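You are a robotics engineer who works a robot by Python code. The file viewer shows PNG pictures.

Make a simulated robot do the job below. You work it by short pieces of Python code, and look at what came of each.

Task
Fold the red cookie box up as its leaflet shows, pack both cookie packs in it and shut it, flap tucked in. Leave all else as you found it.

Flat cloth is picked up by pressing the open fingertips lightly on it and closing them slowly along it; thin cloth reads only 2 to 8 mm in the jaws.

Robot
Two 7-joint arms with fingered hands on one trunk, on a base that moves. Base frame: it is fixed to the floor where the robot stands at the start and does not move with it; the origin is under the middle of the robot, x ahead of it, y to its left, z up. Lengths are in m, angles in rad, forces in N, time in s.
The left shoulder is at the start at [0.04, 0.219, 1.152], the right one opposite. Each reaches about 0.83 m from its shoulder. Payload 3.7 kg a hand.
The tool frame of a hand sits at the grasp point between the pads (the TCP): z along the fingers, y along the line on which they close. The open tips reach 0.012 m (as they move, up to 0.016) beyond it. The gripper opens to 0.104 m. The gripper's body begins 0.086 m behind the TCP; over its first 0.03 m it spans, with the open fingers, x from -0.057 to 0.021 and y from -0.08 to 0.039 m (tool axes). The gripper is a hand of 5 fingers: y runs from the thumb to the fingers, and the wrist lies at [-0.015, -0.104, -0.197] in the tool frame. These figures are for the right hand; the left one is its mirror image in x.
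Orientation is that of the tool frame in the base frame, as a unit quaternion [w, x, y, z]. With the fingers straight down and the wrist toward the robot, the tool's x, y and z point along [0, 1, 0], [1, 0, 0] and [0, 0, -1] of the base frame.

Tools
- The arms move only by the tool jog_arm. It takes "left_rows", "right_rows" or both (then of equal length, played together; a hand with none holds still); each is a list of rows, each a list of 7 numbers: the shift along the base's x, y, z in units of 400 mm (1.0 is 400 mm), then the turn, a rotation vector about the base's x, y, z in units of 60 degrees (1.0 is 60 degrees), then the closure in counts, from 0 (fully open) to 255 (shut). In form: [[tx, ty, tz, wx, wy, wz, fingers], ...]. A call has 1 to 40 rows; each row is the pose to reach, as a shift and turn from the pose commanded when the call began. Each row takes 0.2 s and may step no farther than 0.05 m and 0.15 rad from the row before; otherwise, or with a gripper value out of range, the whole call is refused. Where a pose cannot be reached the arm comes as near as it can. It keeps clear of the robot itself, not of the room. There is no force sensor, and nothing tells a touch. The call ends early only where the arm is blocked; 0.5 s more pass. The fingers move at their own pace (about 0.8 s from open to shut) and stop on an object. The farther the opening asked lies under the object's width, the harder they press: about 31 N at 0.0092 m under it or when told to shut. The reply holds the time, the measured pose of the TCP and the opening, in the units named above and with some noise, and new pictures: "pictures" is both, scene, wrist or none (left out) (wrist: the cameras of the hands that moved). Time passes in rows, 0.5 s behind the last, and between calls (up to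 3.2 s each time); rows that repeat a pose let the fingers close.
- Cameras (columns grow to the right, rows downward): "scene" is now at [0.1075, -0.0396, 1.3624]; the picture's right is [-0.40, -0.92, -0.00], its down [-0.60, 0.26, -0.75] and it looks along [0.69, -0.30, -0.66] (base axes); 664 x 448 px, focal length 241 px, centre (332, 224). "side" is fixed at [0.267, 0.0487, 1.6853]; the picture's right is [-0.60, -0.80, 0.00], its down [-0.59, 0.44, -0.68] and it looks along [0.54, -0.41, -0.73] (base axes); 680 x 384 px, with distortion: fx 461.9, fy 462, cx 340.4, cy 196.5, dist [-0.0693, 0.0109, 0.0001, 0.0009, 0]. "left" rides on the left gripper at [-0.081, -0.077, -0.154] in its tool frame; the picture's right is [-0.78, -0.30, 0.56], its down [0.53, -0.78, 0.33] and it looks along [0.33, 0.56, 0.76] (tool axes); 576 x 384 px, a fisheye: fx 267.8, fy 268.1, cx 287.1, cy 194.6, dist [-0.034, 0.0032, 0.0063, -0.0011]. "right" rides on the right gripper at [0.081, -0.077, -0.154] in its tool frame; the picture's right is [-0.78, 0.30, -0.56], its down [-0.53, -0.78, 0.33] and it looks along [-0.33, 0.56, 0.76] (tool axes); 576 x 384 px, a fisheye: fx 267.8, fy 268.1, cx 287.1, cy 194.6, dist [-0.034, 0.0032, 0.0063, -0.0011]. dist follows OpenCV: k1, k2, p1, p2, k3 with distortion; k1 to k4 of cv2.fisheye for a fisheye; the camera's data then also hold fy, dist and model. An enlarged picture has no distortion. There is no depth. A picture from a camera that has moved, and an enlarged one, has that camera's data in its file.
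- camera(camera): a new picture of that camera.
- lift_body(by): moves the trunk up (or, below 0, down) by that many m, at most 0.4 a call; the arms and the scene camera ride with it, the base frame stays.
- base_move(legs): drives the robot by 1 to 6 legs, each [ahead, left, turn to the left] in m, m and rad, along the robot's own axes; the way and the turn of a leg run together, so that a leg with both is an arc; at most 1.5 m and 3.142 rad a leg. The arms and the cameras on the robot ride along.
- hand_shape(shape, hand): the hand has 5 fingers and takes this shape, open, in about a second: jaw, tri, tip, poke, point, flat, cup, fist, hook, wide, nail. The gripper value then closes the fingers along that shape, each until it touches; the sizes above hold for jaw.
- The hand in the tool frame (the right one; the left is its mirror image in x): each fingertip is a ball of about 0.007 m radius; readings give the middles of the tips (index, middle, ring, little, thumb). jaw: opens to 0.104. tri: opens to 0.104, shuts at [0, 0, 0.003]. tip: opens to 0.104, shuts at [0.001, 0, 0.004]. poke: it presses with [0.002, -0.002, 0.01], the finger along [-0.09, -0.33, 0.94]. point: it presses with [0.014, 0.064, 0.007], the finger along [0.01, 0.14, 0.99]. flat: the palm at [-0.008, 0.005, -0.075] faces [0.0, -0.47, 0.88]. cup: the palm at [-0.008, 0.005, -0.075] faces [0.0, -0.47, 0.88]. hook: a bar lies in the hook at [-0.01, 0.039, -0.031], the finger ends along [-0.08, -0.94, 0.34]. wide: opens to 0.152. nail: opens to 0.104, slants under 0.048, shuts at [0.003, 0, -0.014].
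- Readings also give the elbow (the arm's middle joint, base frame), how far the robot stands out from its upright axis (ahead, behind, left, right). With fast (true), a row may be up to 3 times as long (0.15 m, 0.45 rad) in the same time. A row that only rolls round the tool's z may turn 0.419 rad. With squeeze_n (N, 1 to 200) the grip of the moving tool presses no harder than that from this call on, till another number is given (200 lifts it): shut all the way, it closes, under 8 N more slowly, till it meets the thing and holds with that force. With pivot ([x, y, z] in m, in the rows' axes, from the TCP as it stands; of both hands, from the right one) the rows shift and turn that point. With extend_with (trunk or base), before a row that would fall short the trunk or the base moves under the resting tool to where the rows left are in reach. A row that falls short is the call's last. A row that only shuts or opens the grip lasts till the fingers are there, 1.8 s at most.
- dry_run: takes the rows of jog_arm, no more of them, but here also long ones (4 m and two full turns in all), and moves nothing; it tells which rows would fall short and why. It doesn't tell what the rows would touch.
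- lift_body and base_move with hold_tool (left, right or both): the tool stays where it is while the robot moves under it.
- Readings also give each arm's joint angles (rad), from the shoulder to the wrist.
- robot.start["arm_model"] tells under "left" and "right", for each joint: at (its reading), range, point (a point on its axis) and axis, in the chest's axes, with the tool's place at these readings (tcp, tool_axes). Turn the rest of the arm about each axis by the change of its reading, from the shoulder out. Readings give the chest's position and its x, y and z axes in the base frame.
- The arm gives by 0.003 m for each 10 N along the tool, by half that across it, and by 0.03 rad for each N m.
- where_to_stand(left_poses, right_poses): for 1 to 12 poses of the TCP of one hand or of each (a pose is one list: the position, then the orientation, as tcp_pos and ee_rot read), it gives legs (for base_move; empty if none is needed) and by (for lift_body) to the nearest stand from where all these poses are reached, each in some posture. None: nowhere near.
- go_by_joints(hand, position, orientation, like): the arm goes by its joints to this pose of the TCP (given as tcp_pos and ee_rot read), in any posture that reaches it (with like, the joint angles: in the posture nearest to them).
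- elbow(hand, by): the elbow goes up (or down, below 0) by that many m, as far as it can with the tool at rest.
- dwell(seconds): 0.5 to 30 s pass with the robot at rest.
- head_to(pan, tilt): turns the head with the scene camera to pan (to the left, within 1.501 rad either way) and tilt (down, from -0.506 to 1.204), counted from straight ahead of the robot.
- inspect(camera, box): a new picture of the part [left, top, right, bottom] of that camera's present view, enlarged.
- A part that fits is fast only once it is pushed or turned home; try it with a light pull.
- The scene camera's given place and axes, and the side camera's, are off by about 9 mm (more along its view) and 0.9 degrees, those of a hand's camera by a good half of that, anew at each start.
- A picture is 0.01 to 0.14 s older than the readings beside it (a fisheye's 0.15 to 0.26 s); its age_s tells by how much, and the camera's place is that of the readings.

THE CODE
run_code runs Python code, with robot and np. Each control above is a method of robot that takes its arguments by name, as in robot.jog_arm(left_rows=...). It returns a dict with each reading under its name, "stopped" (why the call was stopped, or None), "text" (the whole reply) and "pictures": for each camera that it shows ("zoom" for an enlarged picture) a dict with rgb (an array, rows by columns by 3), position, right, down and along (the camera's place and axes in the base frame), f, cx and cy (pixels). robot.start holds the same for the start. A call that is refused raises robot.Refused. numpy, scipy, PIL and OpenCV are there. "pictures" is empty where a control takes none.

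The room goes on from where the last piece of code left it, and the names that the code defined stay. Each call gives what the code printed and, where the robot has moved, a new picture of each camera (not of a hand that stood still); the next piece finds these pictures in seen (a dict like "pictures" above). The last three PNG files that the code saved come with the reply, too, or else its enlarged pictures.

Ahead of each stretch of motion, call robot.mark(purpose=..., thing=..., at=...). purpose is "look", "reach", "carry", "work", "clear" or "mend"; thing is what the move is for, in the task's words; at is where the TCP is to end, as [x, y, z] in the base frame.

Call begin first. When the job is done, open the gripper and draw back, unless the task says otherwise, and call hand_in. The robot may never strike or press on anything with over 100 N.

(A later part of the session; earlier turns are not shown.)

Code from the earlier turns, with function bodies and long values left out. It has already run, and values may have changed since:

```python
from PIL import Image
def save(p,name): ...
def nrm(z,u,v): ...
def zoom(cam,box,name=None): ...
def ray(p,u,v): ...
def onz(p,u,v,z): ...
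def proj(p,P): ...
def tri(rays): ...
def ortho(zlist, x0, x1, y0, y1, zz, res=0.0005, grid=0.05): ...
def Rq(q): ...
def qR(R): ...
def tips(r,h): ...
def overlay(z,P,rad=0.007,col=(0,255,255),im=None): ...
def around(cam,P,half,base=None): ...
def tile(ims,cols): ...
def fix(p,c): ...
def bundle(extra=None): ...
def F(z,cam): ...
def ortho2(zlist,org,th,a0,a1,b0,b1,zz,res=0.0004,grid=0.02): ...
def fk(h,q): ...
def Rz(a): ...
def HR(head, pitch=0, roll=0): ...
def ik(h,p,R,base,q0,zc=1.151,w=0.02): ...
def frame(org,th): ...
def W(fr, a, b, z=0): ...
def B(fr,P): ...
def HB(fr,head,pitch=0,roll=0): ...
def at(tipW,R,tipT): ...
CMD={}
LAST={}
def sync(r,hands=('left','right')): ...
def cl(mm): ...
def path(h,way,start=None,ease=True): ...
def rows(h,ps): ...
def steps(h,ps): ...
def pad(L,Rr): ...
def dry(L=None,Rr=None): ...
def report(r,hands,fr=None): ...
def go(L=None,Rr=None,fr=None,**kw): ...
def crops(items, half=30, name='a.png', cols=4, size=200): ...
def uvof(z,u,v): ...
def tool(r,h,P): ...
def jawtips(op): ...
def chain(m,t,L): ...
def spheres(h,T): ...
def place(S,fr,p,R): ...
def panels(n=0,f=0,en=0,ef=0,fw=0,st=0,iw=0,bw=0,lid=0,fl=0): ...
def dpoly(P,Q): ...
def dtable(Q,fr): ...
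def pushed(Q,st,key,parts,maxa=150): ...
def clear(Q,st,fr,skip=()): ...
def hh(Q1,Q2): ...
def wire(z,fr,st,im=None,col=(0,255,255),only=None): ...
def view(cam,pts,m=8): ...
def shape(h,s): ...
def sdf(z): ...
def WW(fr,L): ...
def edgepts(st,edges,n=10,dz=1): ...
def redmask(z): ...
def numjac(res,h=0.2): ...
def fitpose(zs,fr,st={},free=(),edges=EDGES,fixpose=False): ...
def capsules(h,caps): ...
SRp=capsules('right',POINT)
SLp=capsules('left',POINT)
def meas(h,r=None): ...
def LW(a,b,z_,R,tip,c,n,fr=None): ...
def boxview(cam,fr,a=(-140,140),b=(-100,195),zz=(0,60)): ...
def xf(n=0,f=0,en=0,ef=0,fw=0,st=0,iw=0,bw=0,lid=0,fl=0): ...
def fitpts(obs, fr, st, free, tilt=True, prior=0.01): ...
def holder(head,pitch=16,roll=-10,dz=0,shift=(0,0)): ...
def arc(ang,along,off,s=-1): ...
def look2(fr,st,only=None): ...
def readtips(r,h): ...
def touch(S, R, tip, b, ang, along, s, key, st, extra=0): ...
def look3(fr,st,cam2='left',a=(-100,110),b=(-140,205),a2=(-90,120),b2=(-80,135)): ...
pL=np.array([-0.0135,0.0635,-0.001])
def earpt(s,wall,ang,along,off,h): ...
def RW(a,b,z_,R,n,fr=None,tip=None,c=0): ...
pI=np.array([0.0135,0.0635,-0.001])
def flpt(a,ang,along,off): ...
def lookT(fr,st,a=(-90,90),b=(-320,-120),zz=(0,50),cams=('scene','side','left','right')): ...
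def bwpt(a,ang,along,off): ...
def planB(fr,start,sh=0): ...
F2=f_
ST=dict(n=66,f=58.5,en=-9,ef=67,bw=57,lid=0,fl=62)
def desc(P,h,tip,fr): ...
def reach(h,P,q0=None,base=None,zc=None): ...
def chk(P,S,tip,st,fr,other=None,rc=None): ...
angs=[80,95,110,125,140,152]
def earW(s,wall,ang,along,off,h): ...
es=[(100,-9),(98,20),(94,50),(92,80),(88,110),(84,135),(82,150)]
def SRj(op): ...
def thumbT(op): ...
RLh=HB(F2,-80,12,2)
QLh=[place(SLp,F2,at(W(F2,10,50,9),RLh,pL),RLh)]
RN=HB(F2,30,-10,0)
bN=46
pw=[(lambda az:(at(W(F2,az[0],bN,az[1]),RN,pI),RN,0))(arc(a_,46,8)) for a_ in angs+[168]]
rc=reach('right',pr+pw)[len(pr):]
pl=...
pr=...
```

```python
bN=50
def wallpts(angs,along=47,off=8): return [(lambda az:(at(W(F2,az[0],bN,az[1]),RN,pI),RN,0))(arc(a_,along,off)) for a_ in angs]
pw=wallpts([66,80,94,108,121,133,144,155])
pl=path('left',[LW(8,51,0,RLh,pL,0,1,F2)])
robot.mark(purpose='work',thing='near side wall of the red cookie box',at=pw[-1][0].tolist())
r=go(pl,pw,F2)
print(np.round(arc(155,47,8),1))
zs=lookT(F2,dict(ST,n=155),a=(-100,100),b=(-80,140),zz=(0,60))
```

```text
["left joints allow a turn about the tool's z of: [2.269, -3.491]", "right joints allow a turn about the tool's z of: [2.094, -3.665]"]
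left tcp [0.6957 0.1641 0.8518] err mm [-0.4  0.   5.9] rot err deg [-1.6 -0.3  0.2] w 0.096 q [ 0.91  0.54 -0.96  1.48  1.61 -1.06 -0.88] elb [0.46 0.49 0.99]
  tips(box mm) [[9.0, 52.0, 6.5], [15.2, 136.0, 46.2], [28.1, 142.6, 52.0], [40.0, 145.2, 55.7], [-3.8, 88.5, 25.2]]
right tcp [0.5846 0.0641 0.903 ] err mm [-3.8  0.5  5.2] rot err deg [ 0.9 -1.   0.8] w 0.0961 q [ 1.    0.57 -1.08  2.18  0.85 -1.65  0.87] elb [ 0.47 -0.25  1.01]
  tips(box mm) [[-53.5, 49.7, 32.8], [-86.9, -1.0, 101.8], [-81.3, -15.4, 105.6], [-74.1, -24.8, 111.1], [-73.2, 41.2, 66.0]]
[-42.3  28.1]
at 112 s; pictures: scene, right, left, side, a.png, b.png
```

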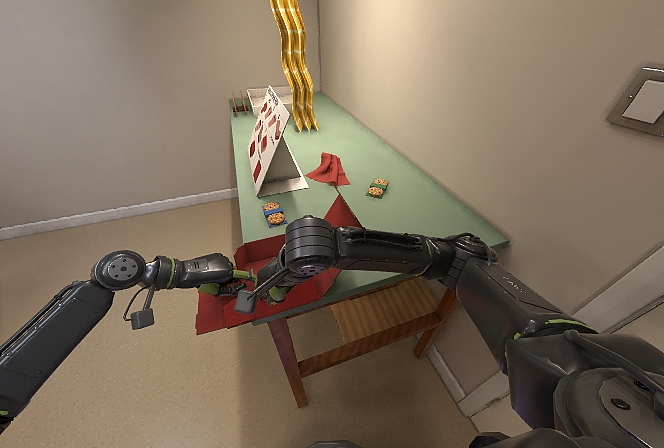

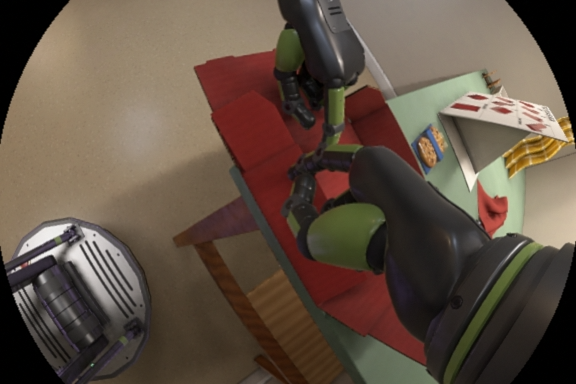

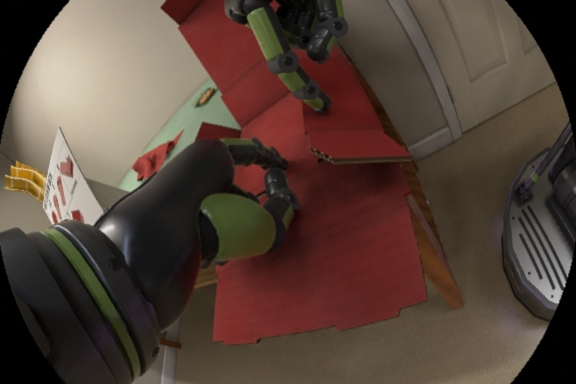

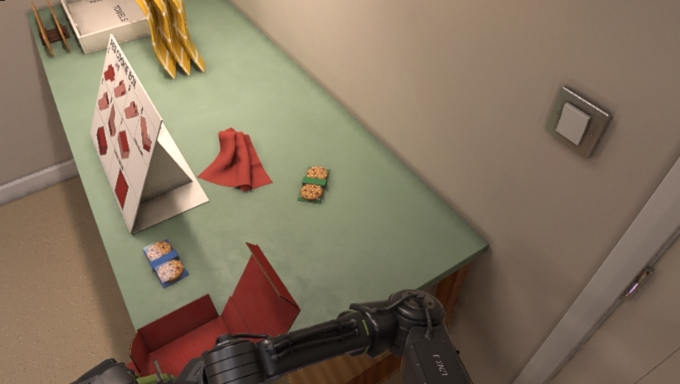

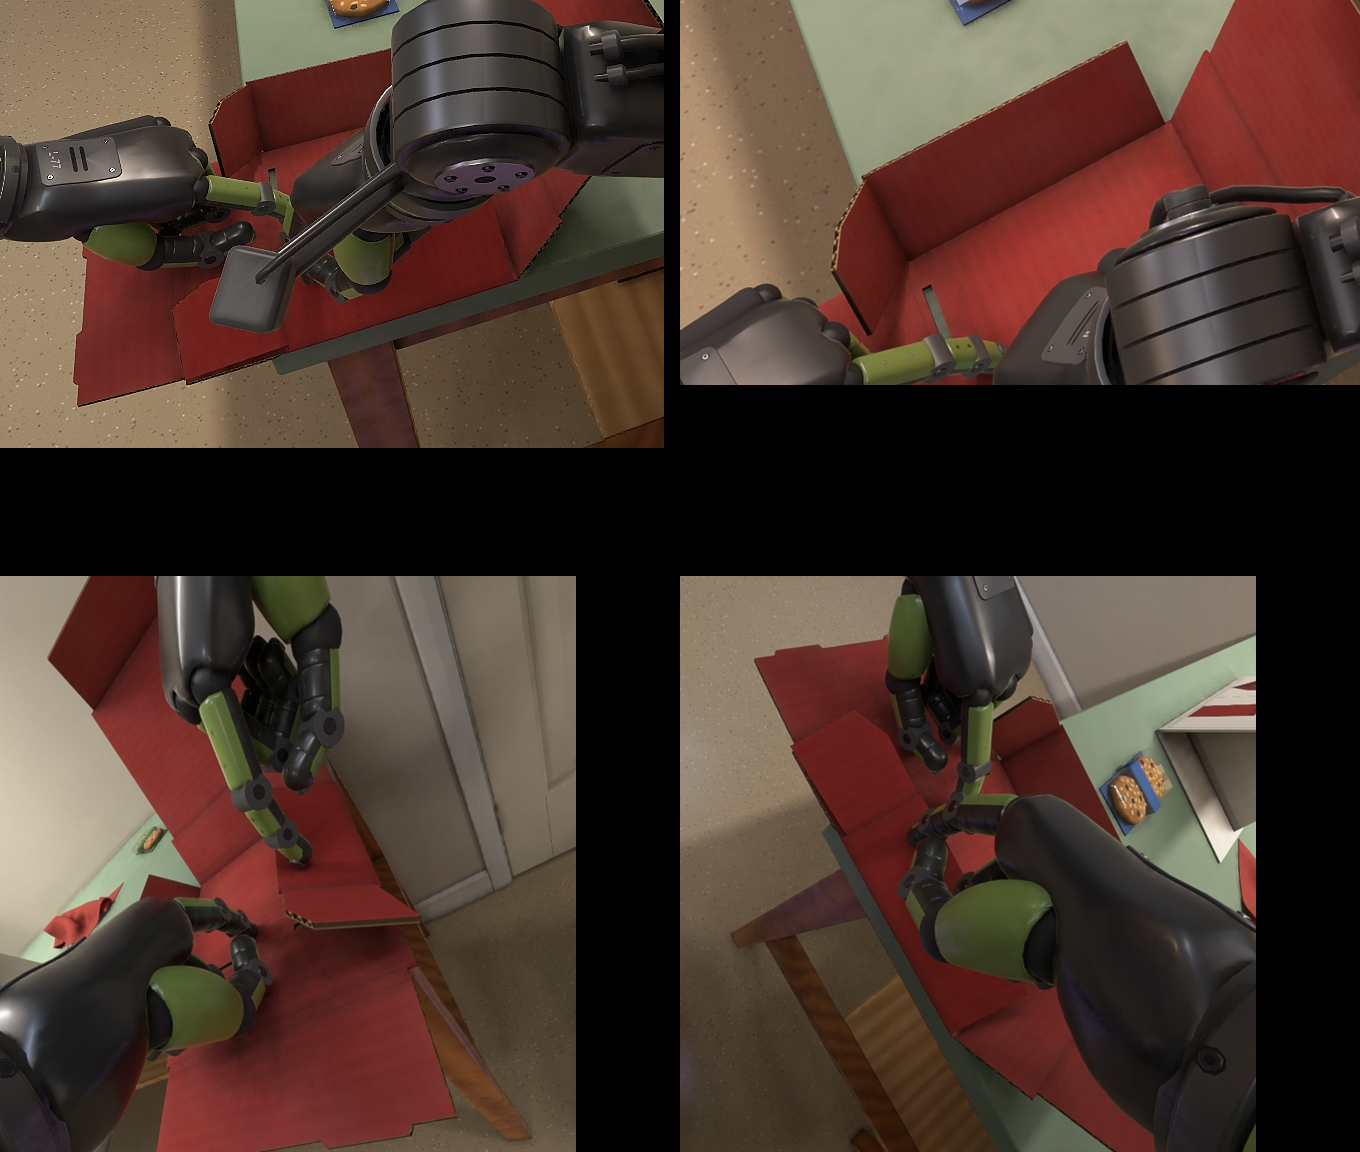

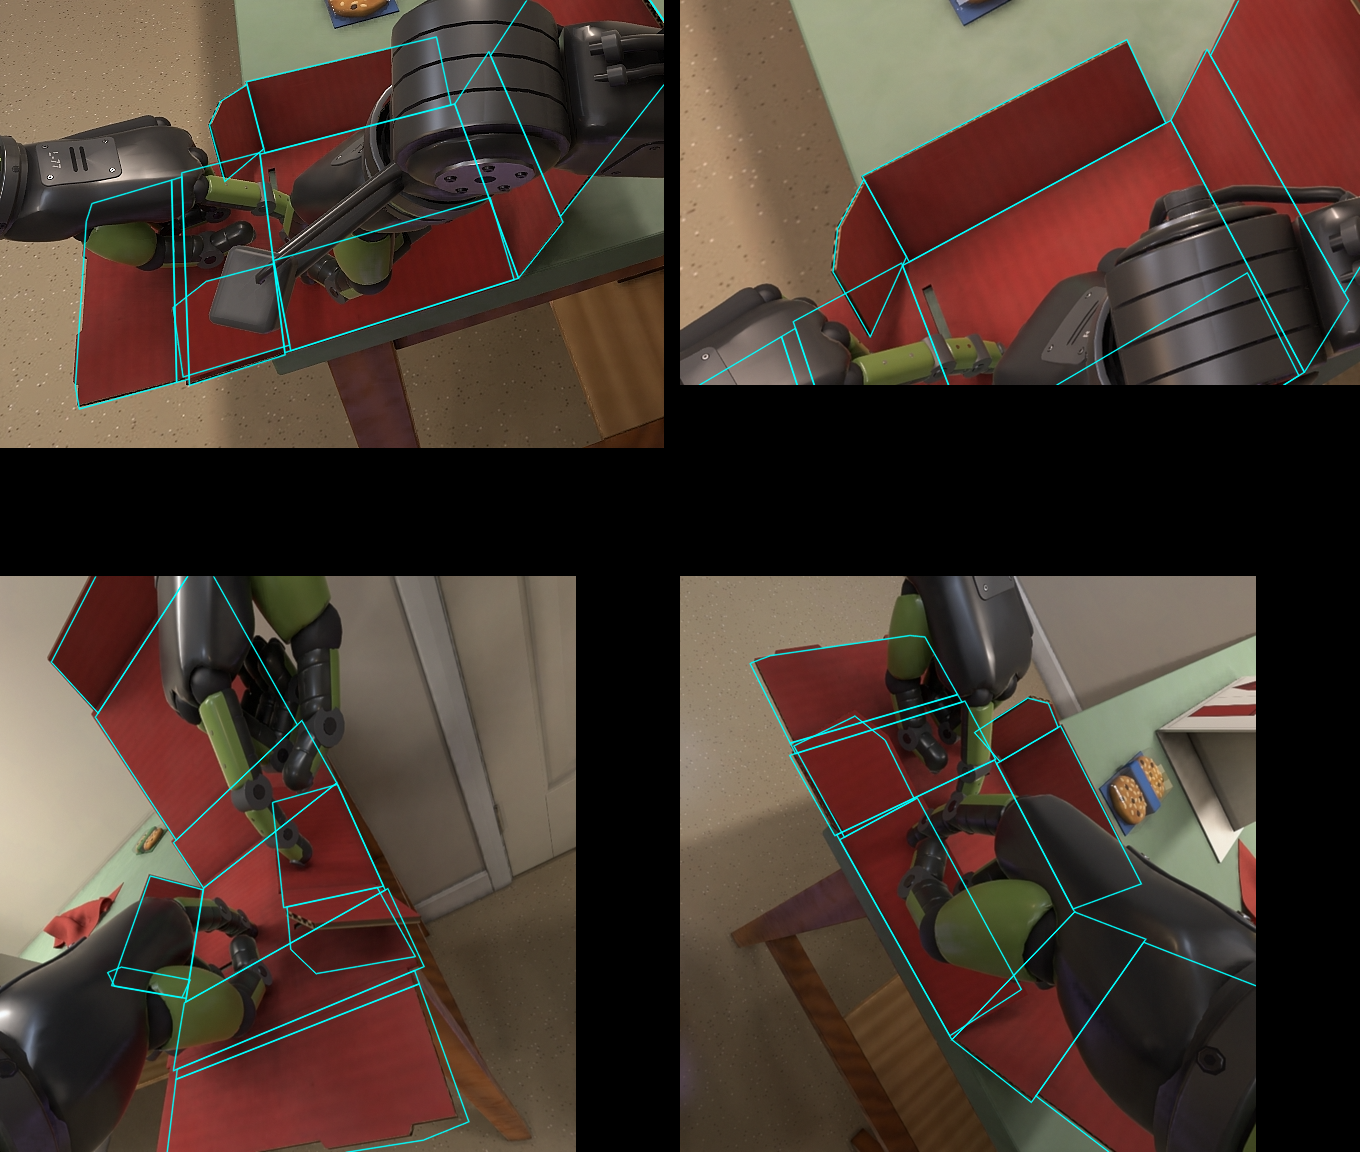

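```python
z=view('left',[W(F2,a,b,z_) for a in(-90,-25) for b in(40,135) for z_ in (0,50)])
ims=[z['rgb']]+[wire(z,F2,dict(ST,n=n_,en=e_)) for n_,e_ in((143,-28),(147,-30),(151,-32))]
Image.fromarray(tile(ims,2)).save('a.png')
import os
if os.path.exists('b.png'): os.remove('b.png')
print(LAST['r']['right_fingertips'])
```

```text
[[0.0159, 0.0572, 0.0021], [-0.0102, -0.0073, -0.058], [-0.0254, -0.0104, -0.0615], [-0.0371, -0.0099, -0.0672], [0.0189, 0.0312, -0.0275]]
at 112 s; pictures: a.png
```

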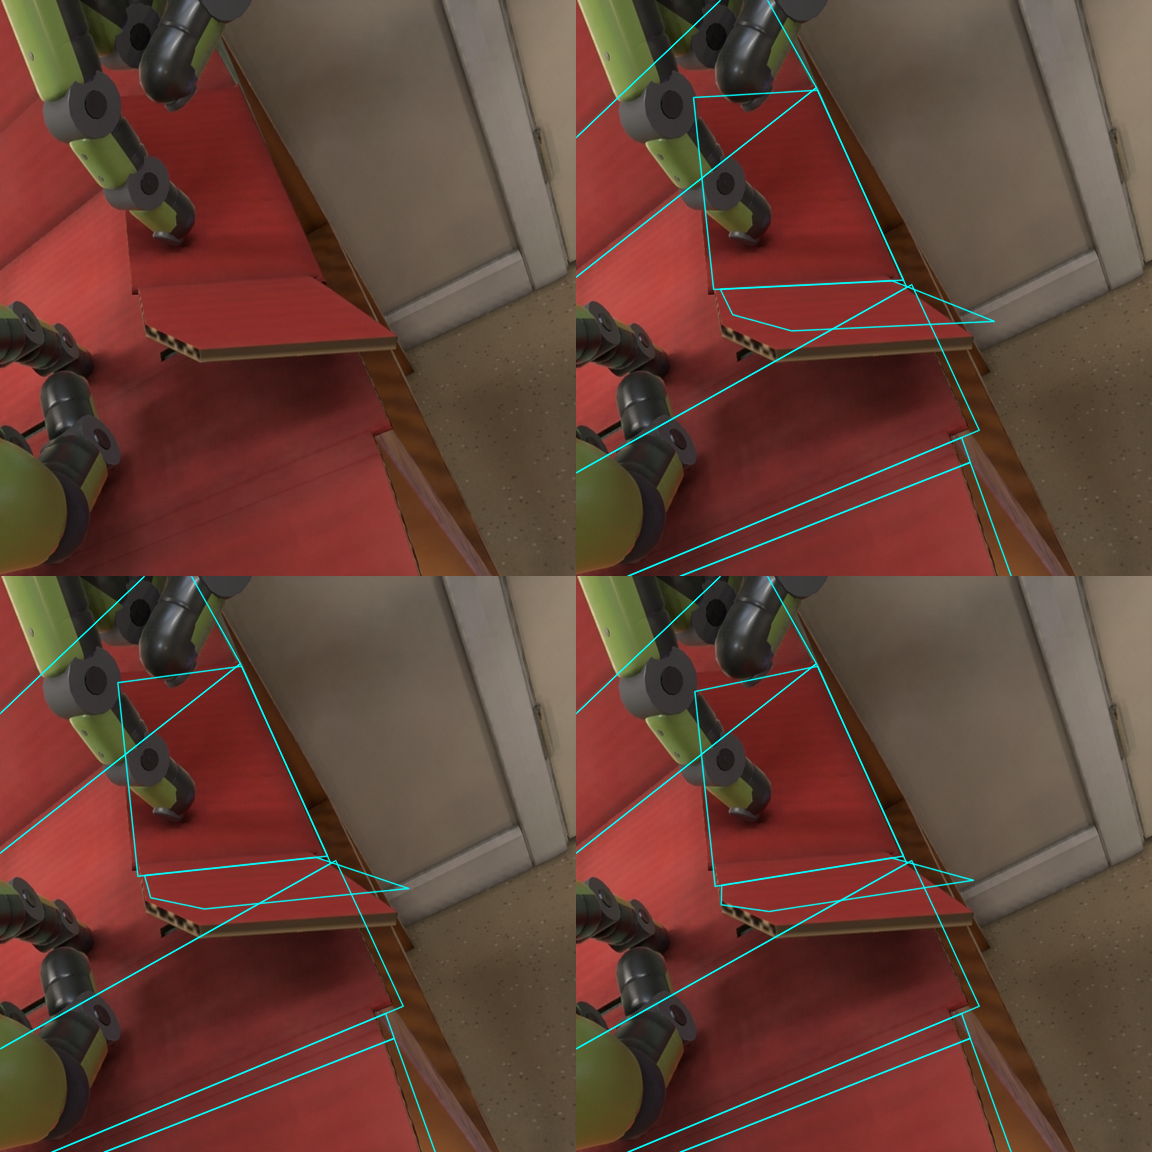

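```python
pw=wallpts([162,169],along=45)
robot.mark(purpose='work',thing='near side wall of the red cookie box',at=pw[-1][0].tolist())
r=go(None,pw,F2)
print(np.round(arc(169,45,8),1))
z=view('left',[W(F2,a,b,z_) for a in(-90,-25) for b in(40,135) for z_ in (0,50)])
ims=[z['rgb']]+[wire(z,F2,dict(ST,n=n_,en=e_)) for n_,e_ in((149,-30),(153,-40),(157,-50))]
Image.fromarray(tile(ims,2)).save('a.png')
```

```text
["right joints allow a turn about the tool's z of: [2.094, -3.665]"]
right tcp [0.5866 0.0649 0.9009] err mm [-5.2  1.5 13.8] rot err deg [ 2.2 -2.6  1.4] w 0.0961 q [ 0.98  0.58 -1.08  2.18  0.83 -1.6   0.86] elb [ 0.46 -0.26  1.01]
  tips(box mm) [[-52.3, 48.7, 31.8], [-86.4, -1.5, 99.6], [-80.8, -15.9, 103.2], [-73.6, -25.4, 108.7], [-72.2, 41.8, 65.3]]
[-38.9  17.4]
at 113 s; pictures: scene, left, side, a.png
```

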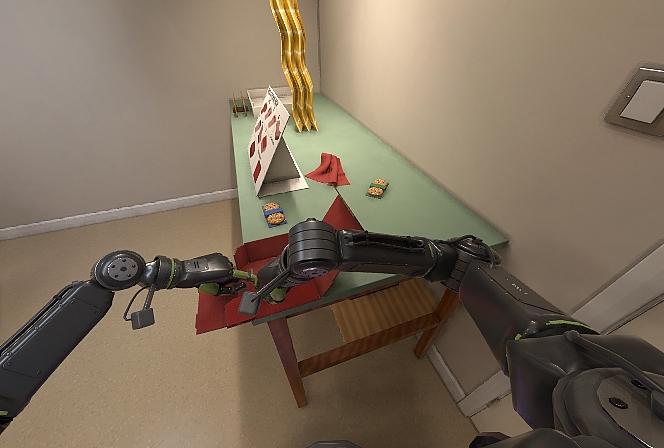

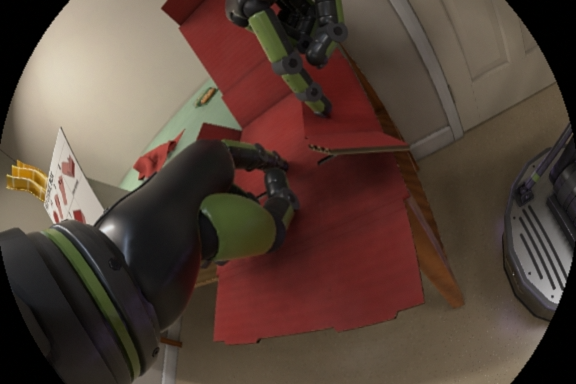

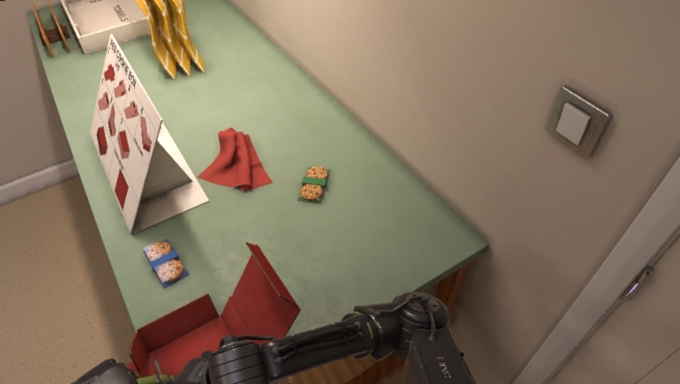

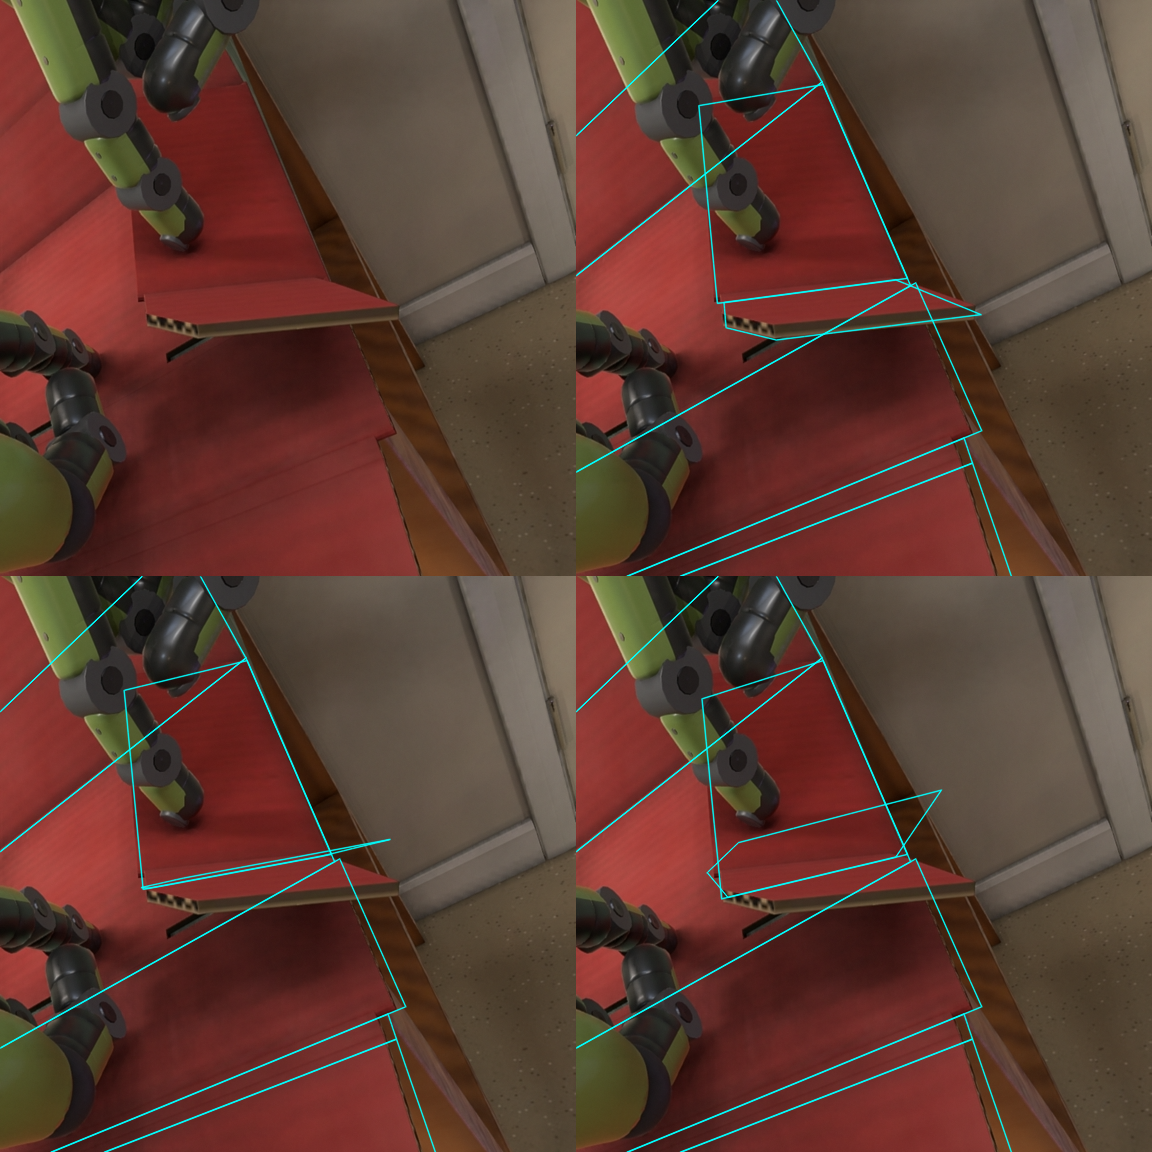

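```python
RE=HB(F2,18,-15,0); RE2=HB(F2,34,-15,0)
rel=path('right',[RW(-47,50,33,RN,2,F2),RW(-63,50,44,RN,1,F2),RW(-84,51,48,RN,1,F2),RW(-105,62,46,HB(F2,28,-11,0),1,F2),RW(-113,92,42,HB(F2,23,-13,0),1,F2),RW(-104,115,39,RE,2,F2)])
es=[(85,5),(86,25),(86,45),(86,65),(84,85),(78,103),(72,120),(68,135)]
def RI(t): return HB(F2,18+16*t,-15,0)
sw=[(at(W(F2,*earpt(-1,w,e,45,8,36)),RI(max(0,(e-60)/90)),pI),RI(max(0,(e-60)/90)),0) for w,e in es]
QLh=[place(SLp,F2,*meas('left'))]
for (w,e),x in zip(es,sw):
    Q=place(SRp,F2,x[0],x[1]); print(w,e,np.round(B(F2,x[0]+x[1]@pI)),clear(Q,dict(ST,n=w,en=e),F2),hh(Q,QLh[0]))
chk(rel[3:],SRp,pI,dict(ST,n=83),F2,QLh)
r=dry(None,rel+sw)
```

```text
85 5 [-89. 116.  37.] {'en': (-4, 0)} (47, 0, 4)
86 25 [-72. 114.  38.] {'en': (-3, 0)} (32, 0, 4)
86 45 [-58. 107.  39.] {'n': (9, 1), 'en': (-2, 0)} (21, 0, 4)
86 65 [-47.  96.  40.] {'n': (13, 1), 'en': (-1, 0)} (13, 0, 4)
84 85 [-41.  82.  41.] {'en': (0, 0)} (16, 0, 4)
78 103 [-44.  68.  46.] {'en': (0, 0)} (30, 0, 4)
72 120 [-52.  54.  49.] {'en': (0, 0)} (42, 0, 0)
68 135 [-60.  44.  48.] {'en': (0, 0)} (53, 0, 0)
0 [-84  51  48] {'n': (-5, 0), 'en': (11, 0)} hh (69, 0, 4) 
1 [-105   62   46] {'n': (7, 0), 'en': (10, 0)} hh (80, 0, 4) 
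2 [-113   92   42] {'en': (11, 0)} hh (78, 0, 4) 
3 [-108  108   40] {'en': (3, 0)} hh (68, 0, 4) 
4 [-104  115   39] {'en': (-1, 0)} hh (62, 0, 4) 
right rows 16 max step [0.036 0.094]
every row is in reach
right fingertips at the last pose, as now bent (base frame): [[0.61, 0.095, 0.907], [0.582, 0.053, 0.982], [0.588, 0.039, 0.987], [0.594, 0.029, 0.992], [0.595, 0.091, 0.942]]
at 113 s; pictures: scene, side
```

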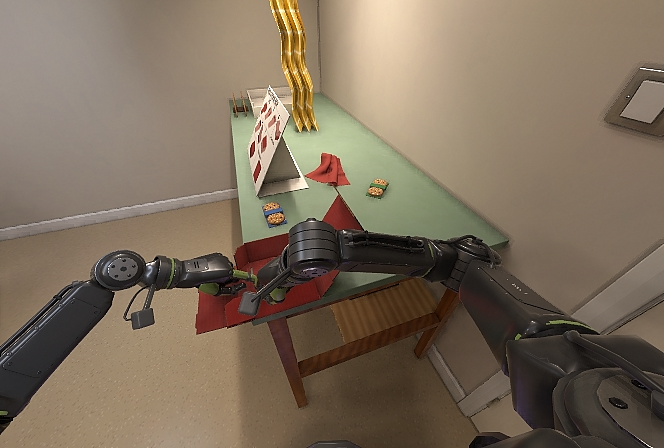

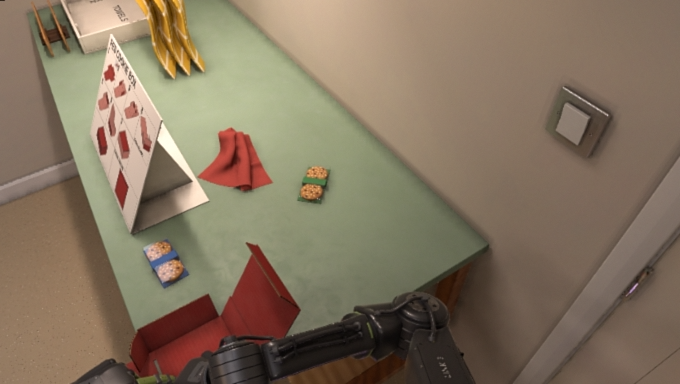

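```python
hs=[36,36,36,36,35,33,31,29]
sw=[(at(W(F2,*earpt(-1,w,e,45,8,h_)),RI(max(0,(e-60)/90)),pI),RI(max(0,(e-60)/90)),0) for (w,e),h_ in zip(es,hs)]
robot.mark(purpose='work',thing='near ear of the red cookie box',at=sw[-1][0].tolist())
r=go(None,rel+sw,F2)
print(np.round(earpt(-1,68,135,45,8,29)))
zs=lookT(F2,dict(ST,n=70,en=135),a=(-110,100),b=(-80,140),zz=(0,60))
```

```text
["right joints allow a turn about the tool's z of: [2.618, -3.665]"]
right tcp [0.5718 0.0578 0.9181] err mm [-2.8 -0.   1.1] rot err deg [ 0.2 -0.   0.3] w 0.0961 q [ 1.31  0.62 -1.34  2.16  1.11 -1.54  1.  ] elb [ 0.49 -0.26  1.08]
  tips(box mm) [[-61.3, 43.0, 42.8], [-93.9, -4.6, 116.4], [-87.7, -18.7, 120.5], [-79.9, -27.7, 125.9], [-84.2, 35.6, 77.1]]
[-58.  44.  42.]
at 118 s; pictures: scene, right, left, side, a.png, b.png
```

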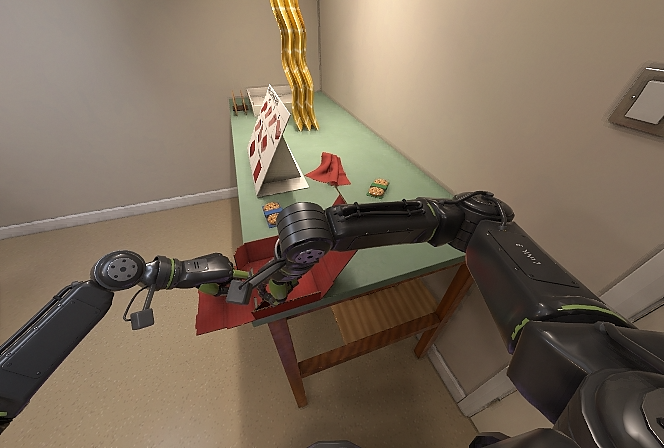

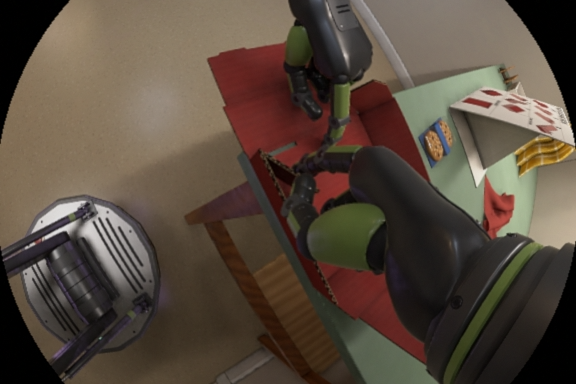

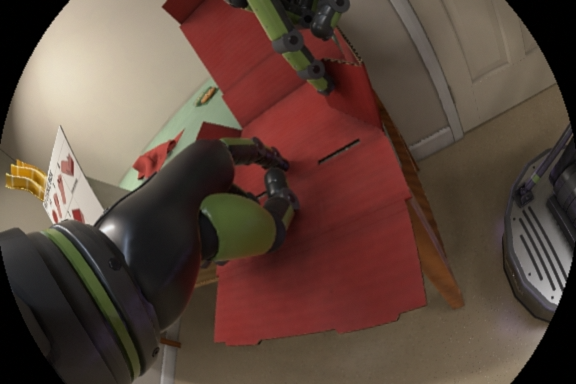

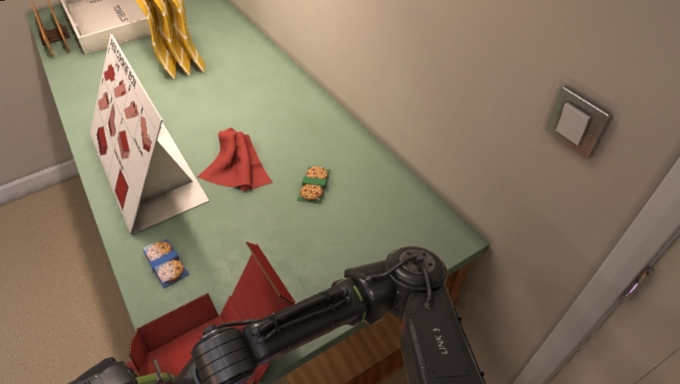

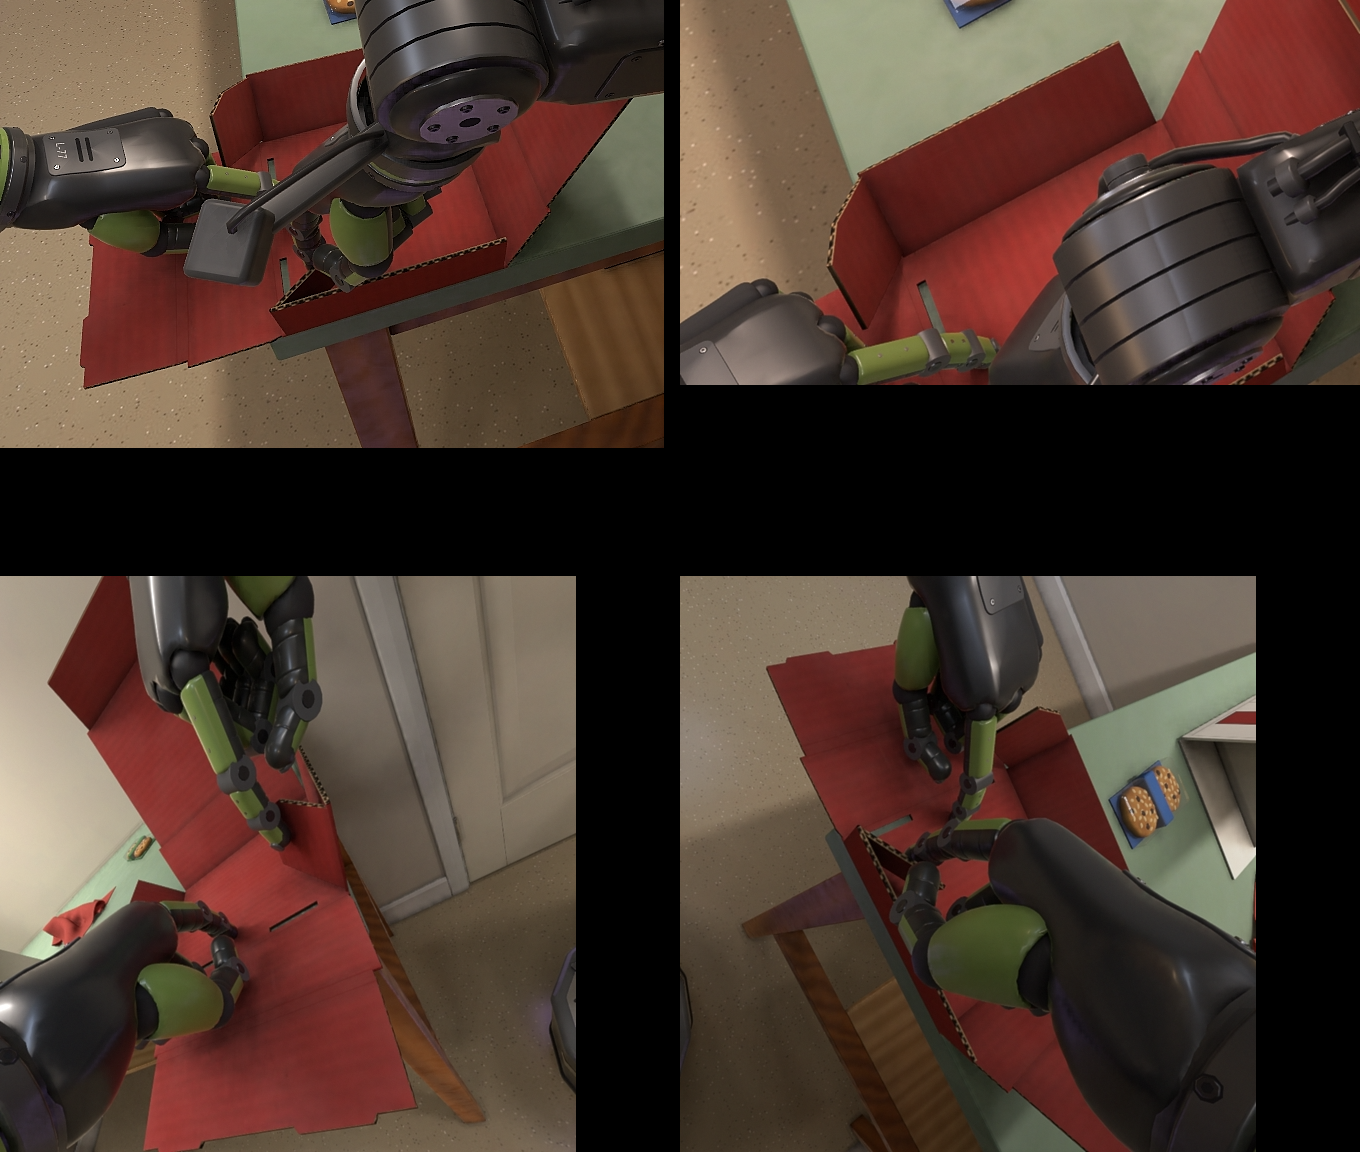

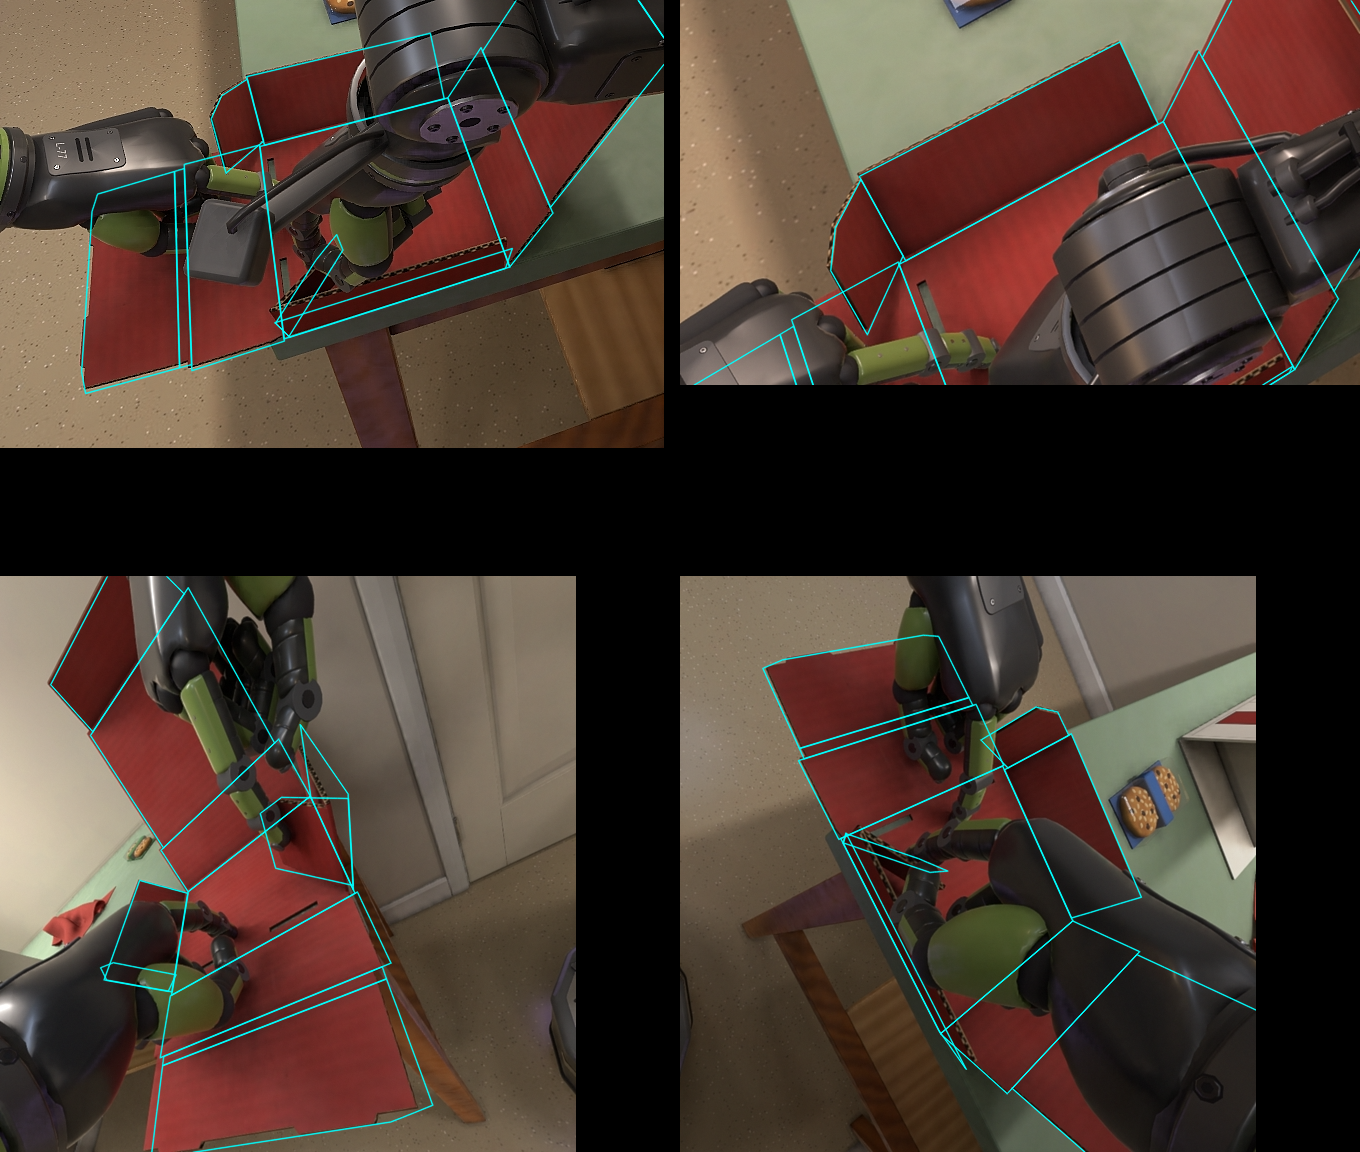

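```python
obs=[(zs['left'],(329,229),'n',(-137,70)),(zs['left'],(283,286),'en',(-84.8,130,0)),(zs['scene'],(273,311),'n',(-137,70)),(zs['scene'],(506,240),'n',(-137,-72)),
(zs['right'],(182,250),'n',(-137,70)),(zs['right'],(295,485),'n',(-137,-72)),(zs['side'],(439,42),'f',(137,-72)),(zs['side'],(179,173),'f',(137,70)),(zs['side'],(184,327),'ef',(84.8,130)),(zs['side'],(519,51),'bw',(81.5,-131)),(zs['scene'],(189,367),'fw',(-83,128.5))]
f,s=fitpts(obs,F2,dict(ST,n=79,en=146),['n','en','f','ef','bw'],tilt=False)
z=view('left',[W(F2,a,b,z_) for a in(-100,-30) for b in(10,80) for z_ in (0,60)]);z2=view('right',[W(F2,a,b,z_) for a in(-100,-30) for b in(0,80) for z_ in (0,60)])
Image.fromarray(tile([z['rgb'],wire(z,f,s),z2['rgb'],wire(z2,f,s)],2)).save('a.png'); os.remove('b.png')
```

```text
shift [ 1.2  0.2 -0. ] rot [ 0.   0.  -0.5] yaw -4.3 table frame [ 80.1 -81.5] {'n': 76.2, 'en': 146.6, 'f': 57.1, 'ef': 66.8, 'bw': 57.1} res [1.3 2.4 1.6 1.2 2.1 0.2 1.5 0.8 0.8 0.4 0.5]
at 118 s; pictures: a.png
```

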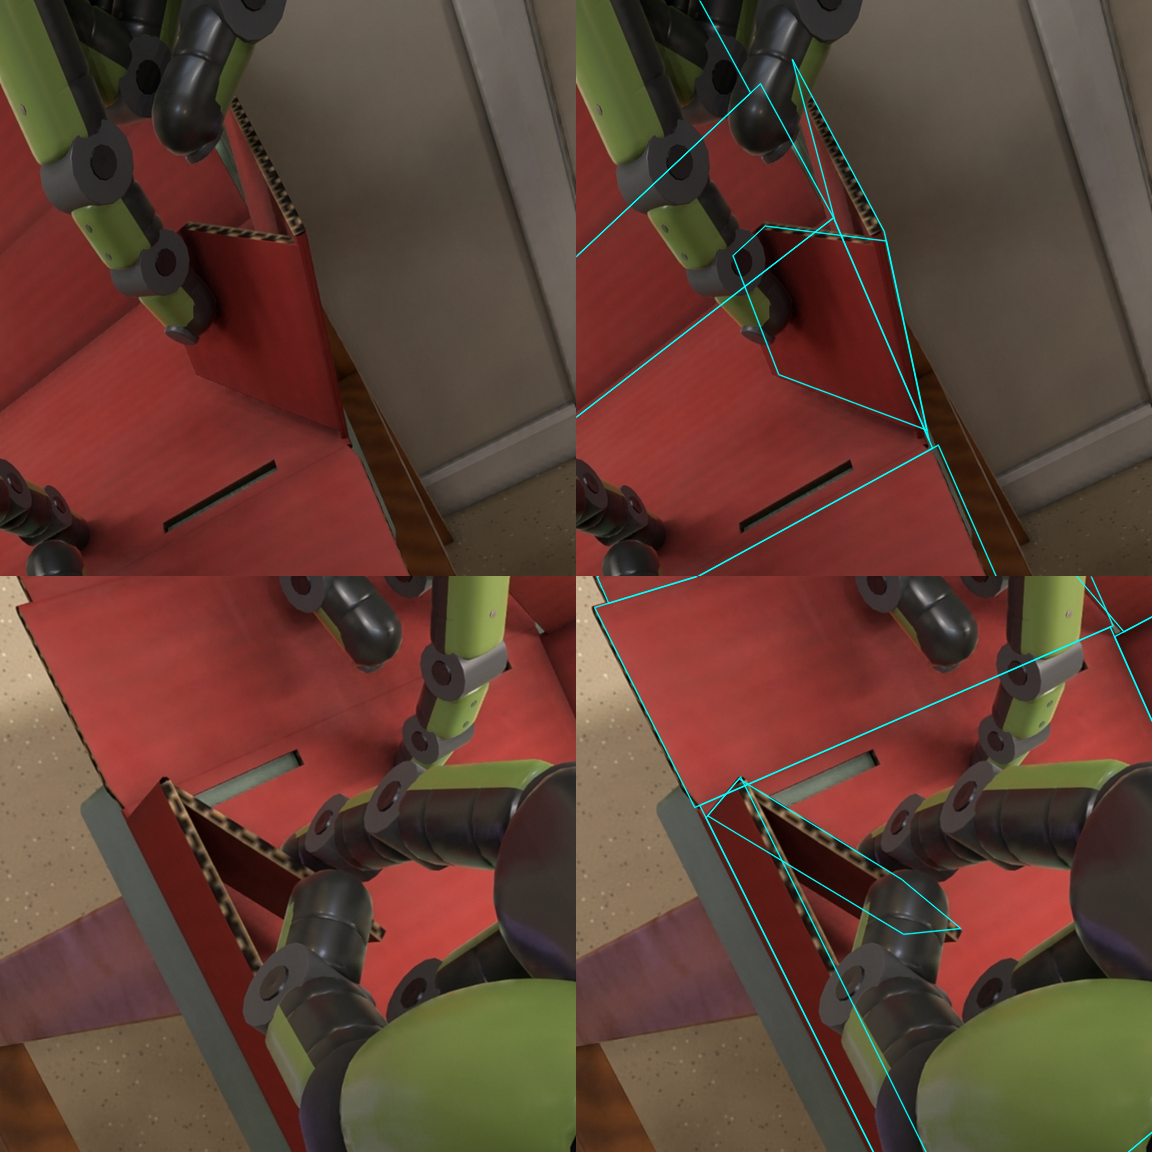

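```python
F3=f; ST=dict(ST,f=57.5)
Rc=CMD['right'][1]
p1=path('right',[RW(-65,40,42,Rc,2,F2)])
robot.mark(purpose='work',thing='near ear of the red cookie box',at=p1[-1][0].tolist())
r=go(None,p1,F3)
z=view('left',[W(F2,a,b,z_) for a in(-100,-30) for b in(10,80) for z_ in (0,60)]);z2=view('right',[W(F2,a,b,z_) for a in(-100,-30) for b in(0,80) for z_ in (0,60)])
s=dict(ST,n=74,en=152)
Image.fromarray(tile([z['rgb'],wire(z,F3,s),z2['rgb'],wire(z2,F3,s)],2)).save('a.png')
```

```text
["right joints allow a turn about the tool's z of: [2.618, -3.665]"]
right tcp [0.5663 0.0559 0.9186] err mm [-0.7  1.4  1.5] rot err deg [ 0.2 -0.   0.3] w 0.0004 q [ 1.3   0.64 -1.34  2.19  1.1  -1.55  1.01] elb [ 0.49 -0.27  1.09]
  tips(box mm) [[-67.7, 41.7, 42.4], [-100.4, -7.9, 116.9], [-94.1, -21.9, 121.0], [-86.2, -30.8, 126.4], [-91.0, 32.4, 77.6]]
at 119 s; pictures: scene, right, left, side, a.png
```

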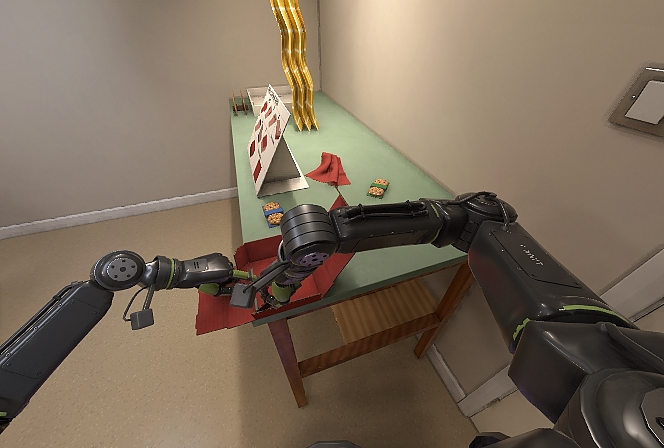

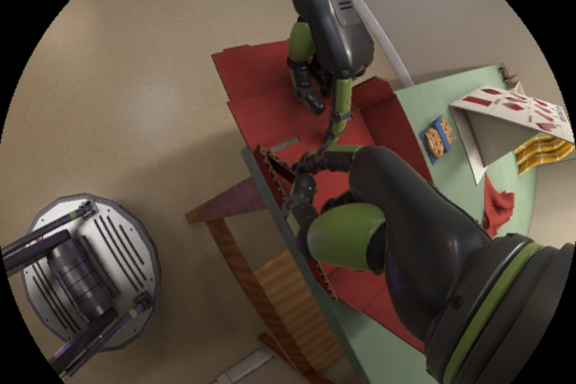

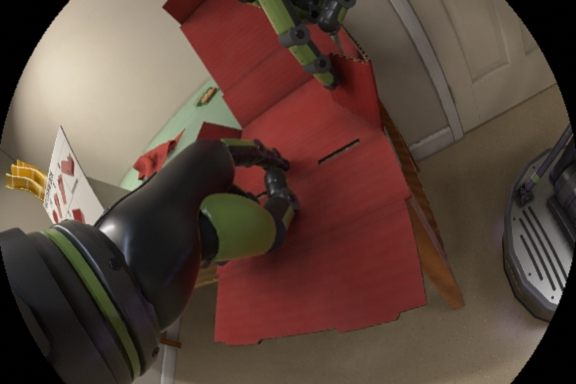

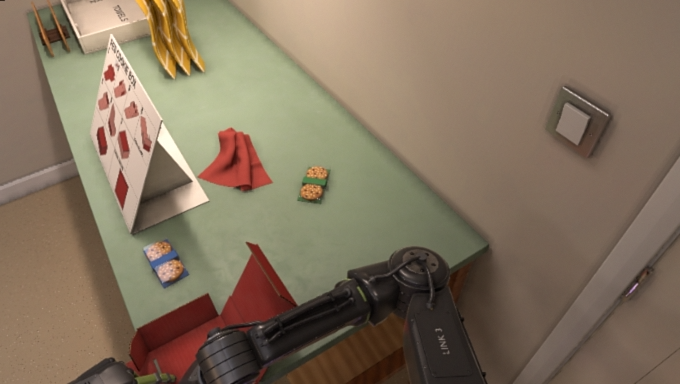

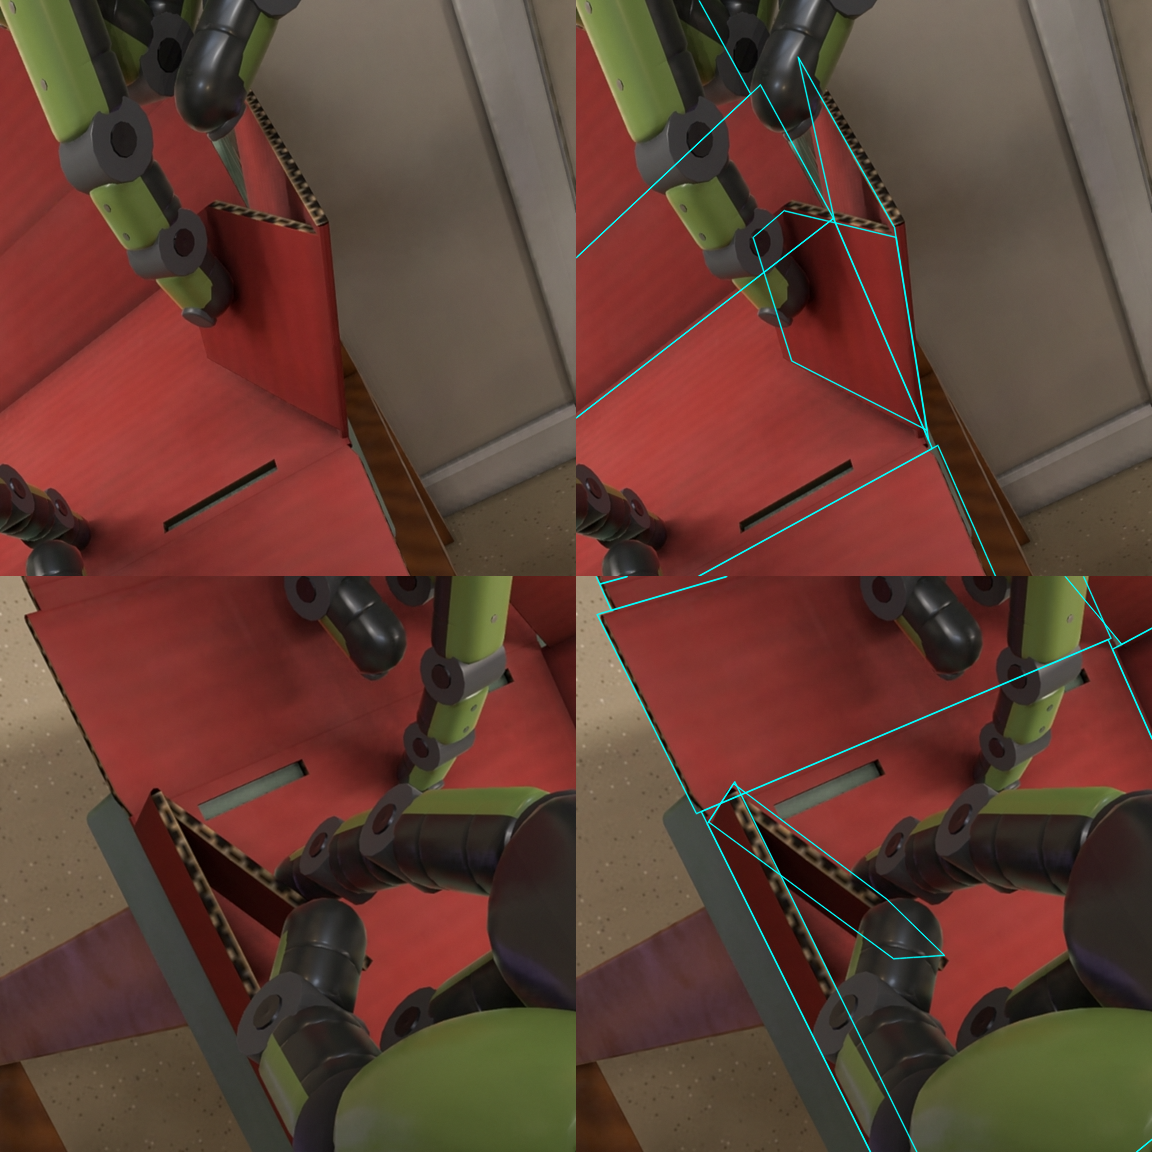

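```python
es=[(80,143),(88,130),(91,112),(91,95),(91,78),(91,66)]
sw=[(at(W(F3,*earpt(-1,w,e,39,8,30)),Rc,pI),Rc,0) for (w,e) in es]
QLh=[place(SLp,F3,*meas('left'))]
for (w,e),x in zip(es,sw):
    Q=place(SRp,F3,x[0],x[1]); print(w,e,np.round(B(F3,x[0]+x[1]@pI)),clear(Q,dict(ST,n=w,en=max(e,84)),F3),hh(Q,QLh[0]))
```

```text
80 143 [-57.  44.  36.] {'n': (7, 4), 'en': (0, 0)} (51, 0, 0)
88 130 [-48.  51.  32.] {'n': (5, 4), 'en': (0, 0)} (39, 0, 0)
91 112 [-42.  63.  30.] {'n': (6, 4), 'en': (0, 0)} (30, 0, 0)
91 95 [-41.  75.  30.] {'n': (6, 4), 'en': (0, 0)} (21, 0, 4)
91 78 [-44.  86.  30.] {'n': (5, 4), 'en': (1, 4)} (15, 0, 4)
91 66 [-49.  93.  30.] {'n': (7, 1), 'en': (7, 4)} (16, 0, 4)
at 119 s; pictures: none, as the robot has not moved
```

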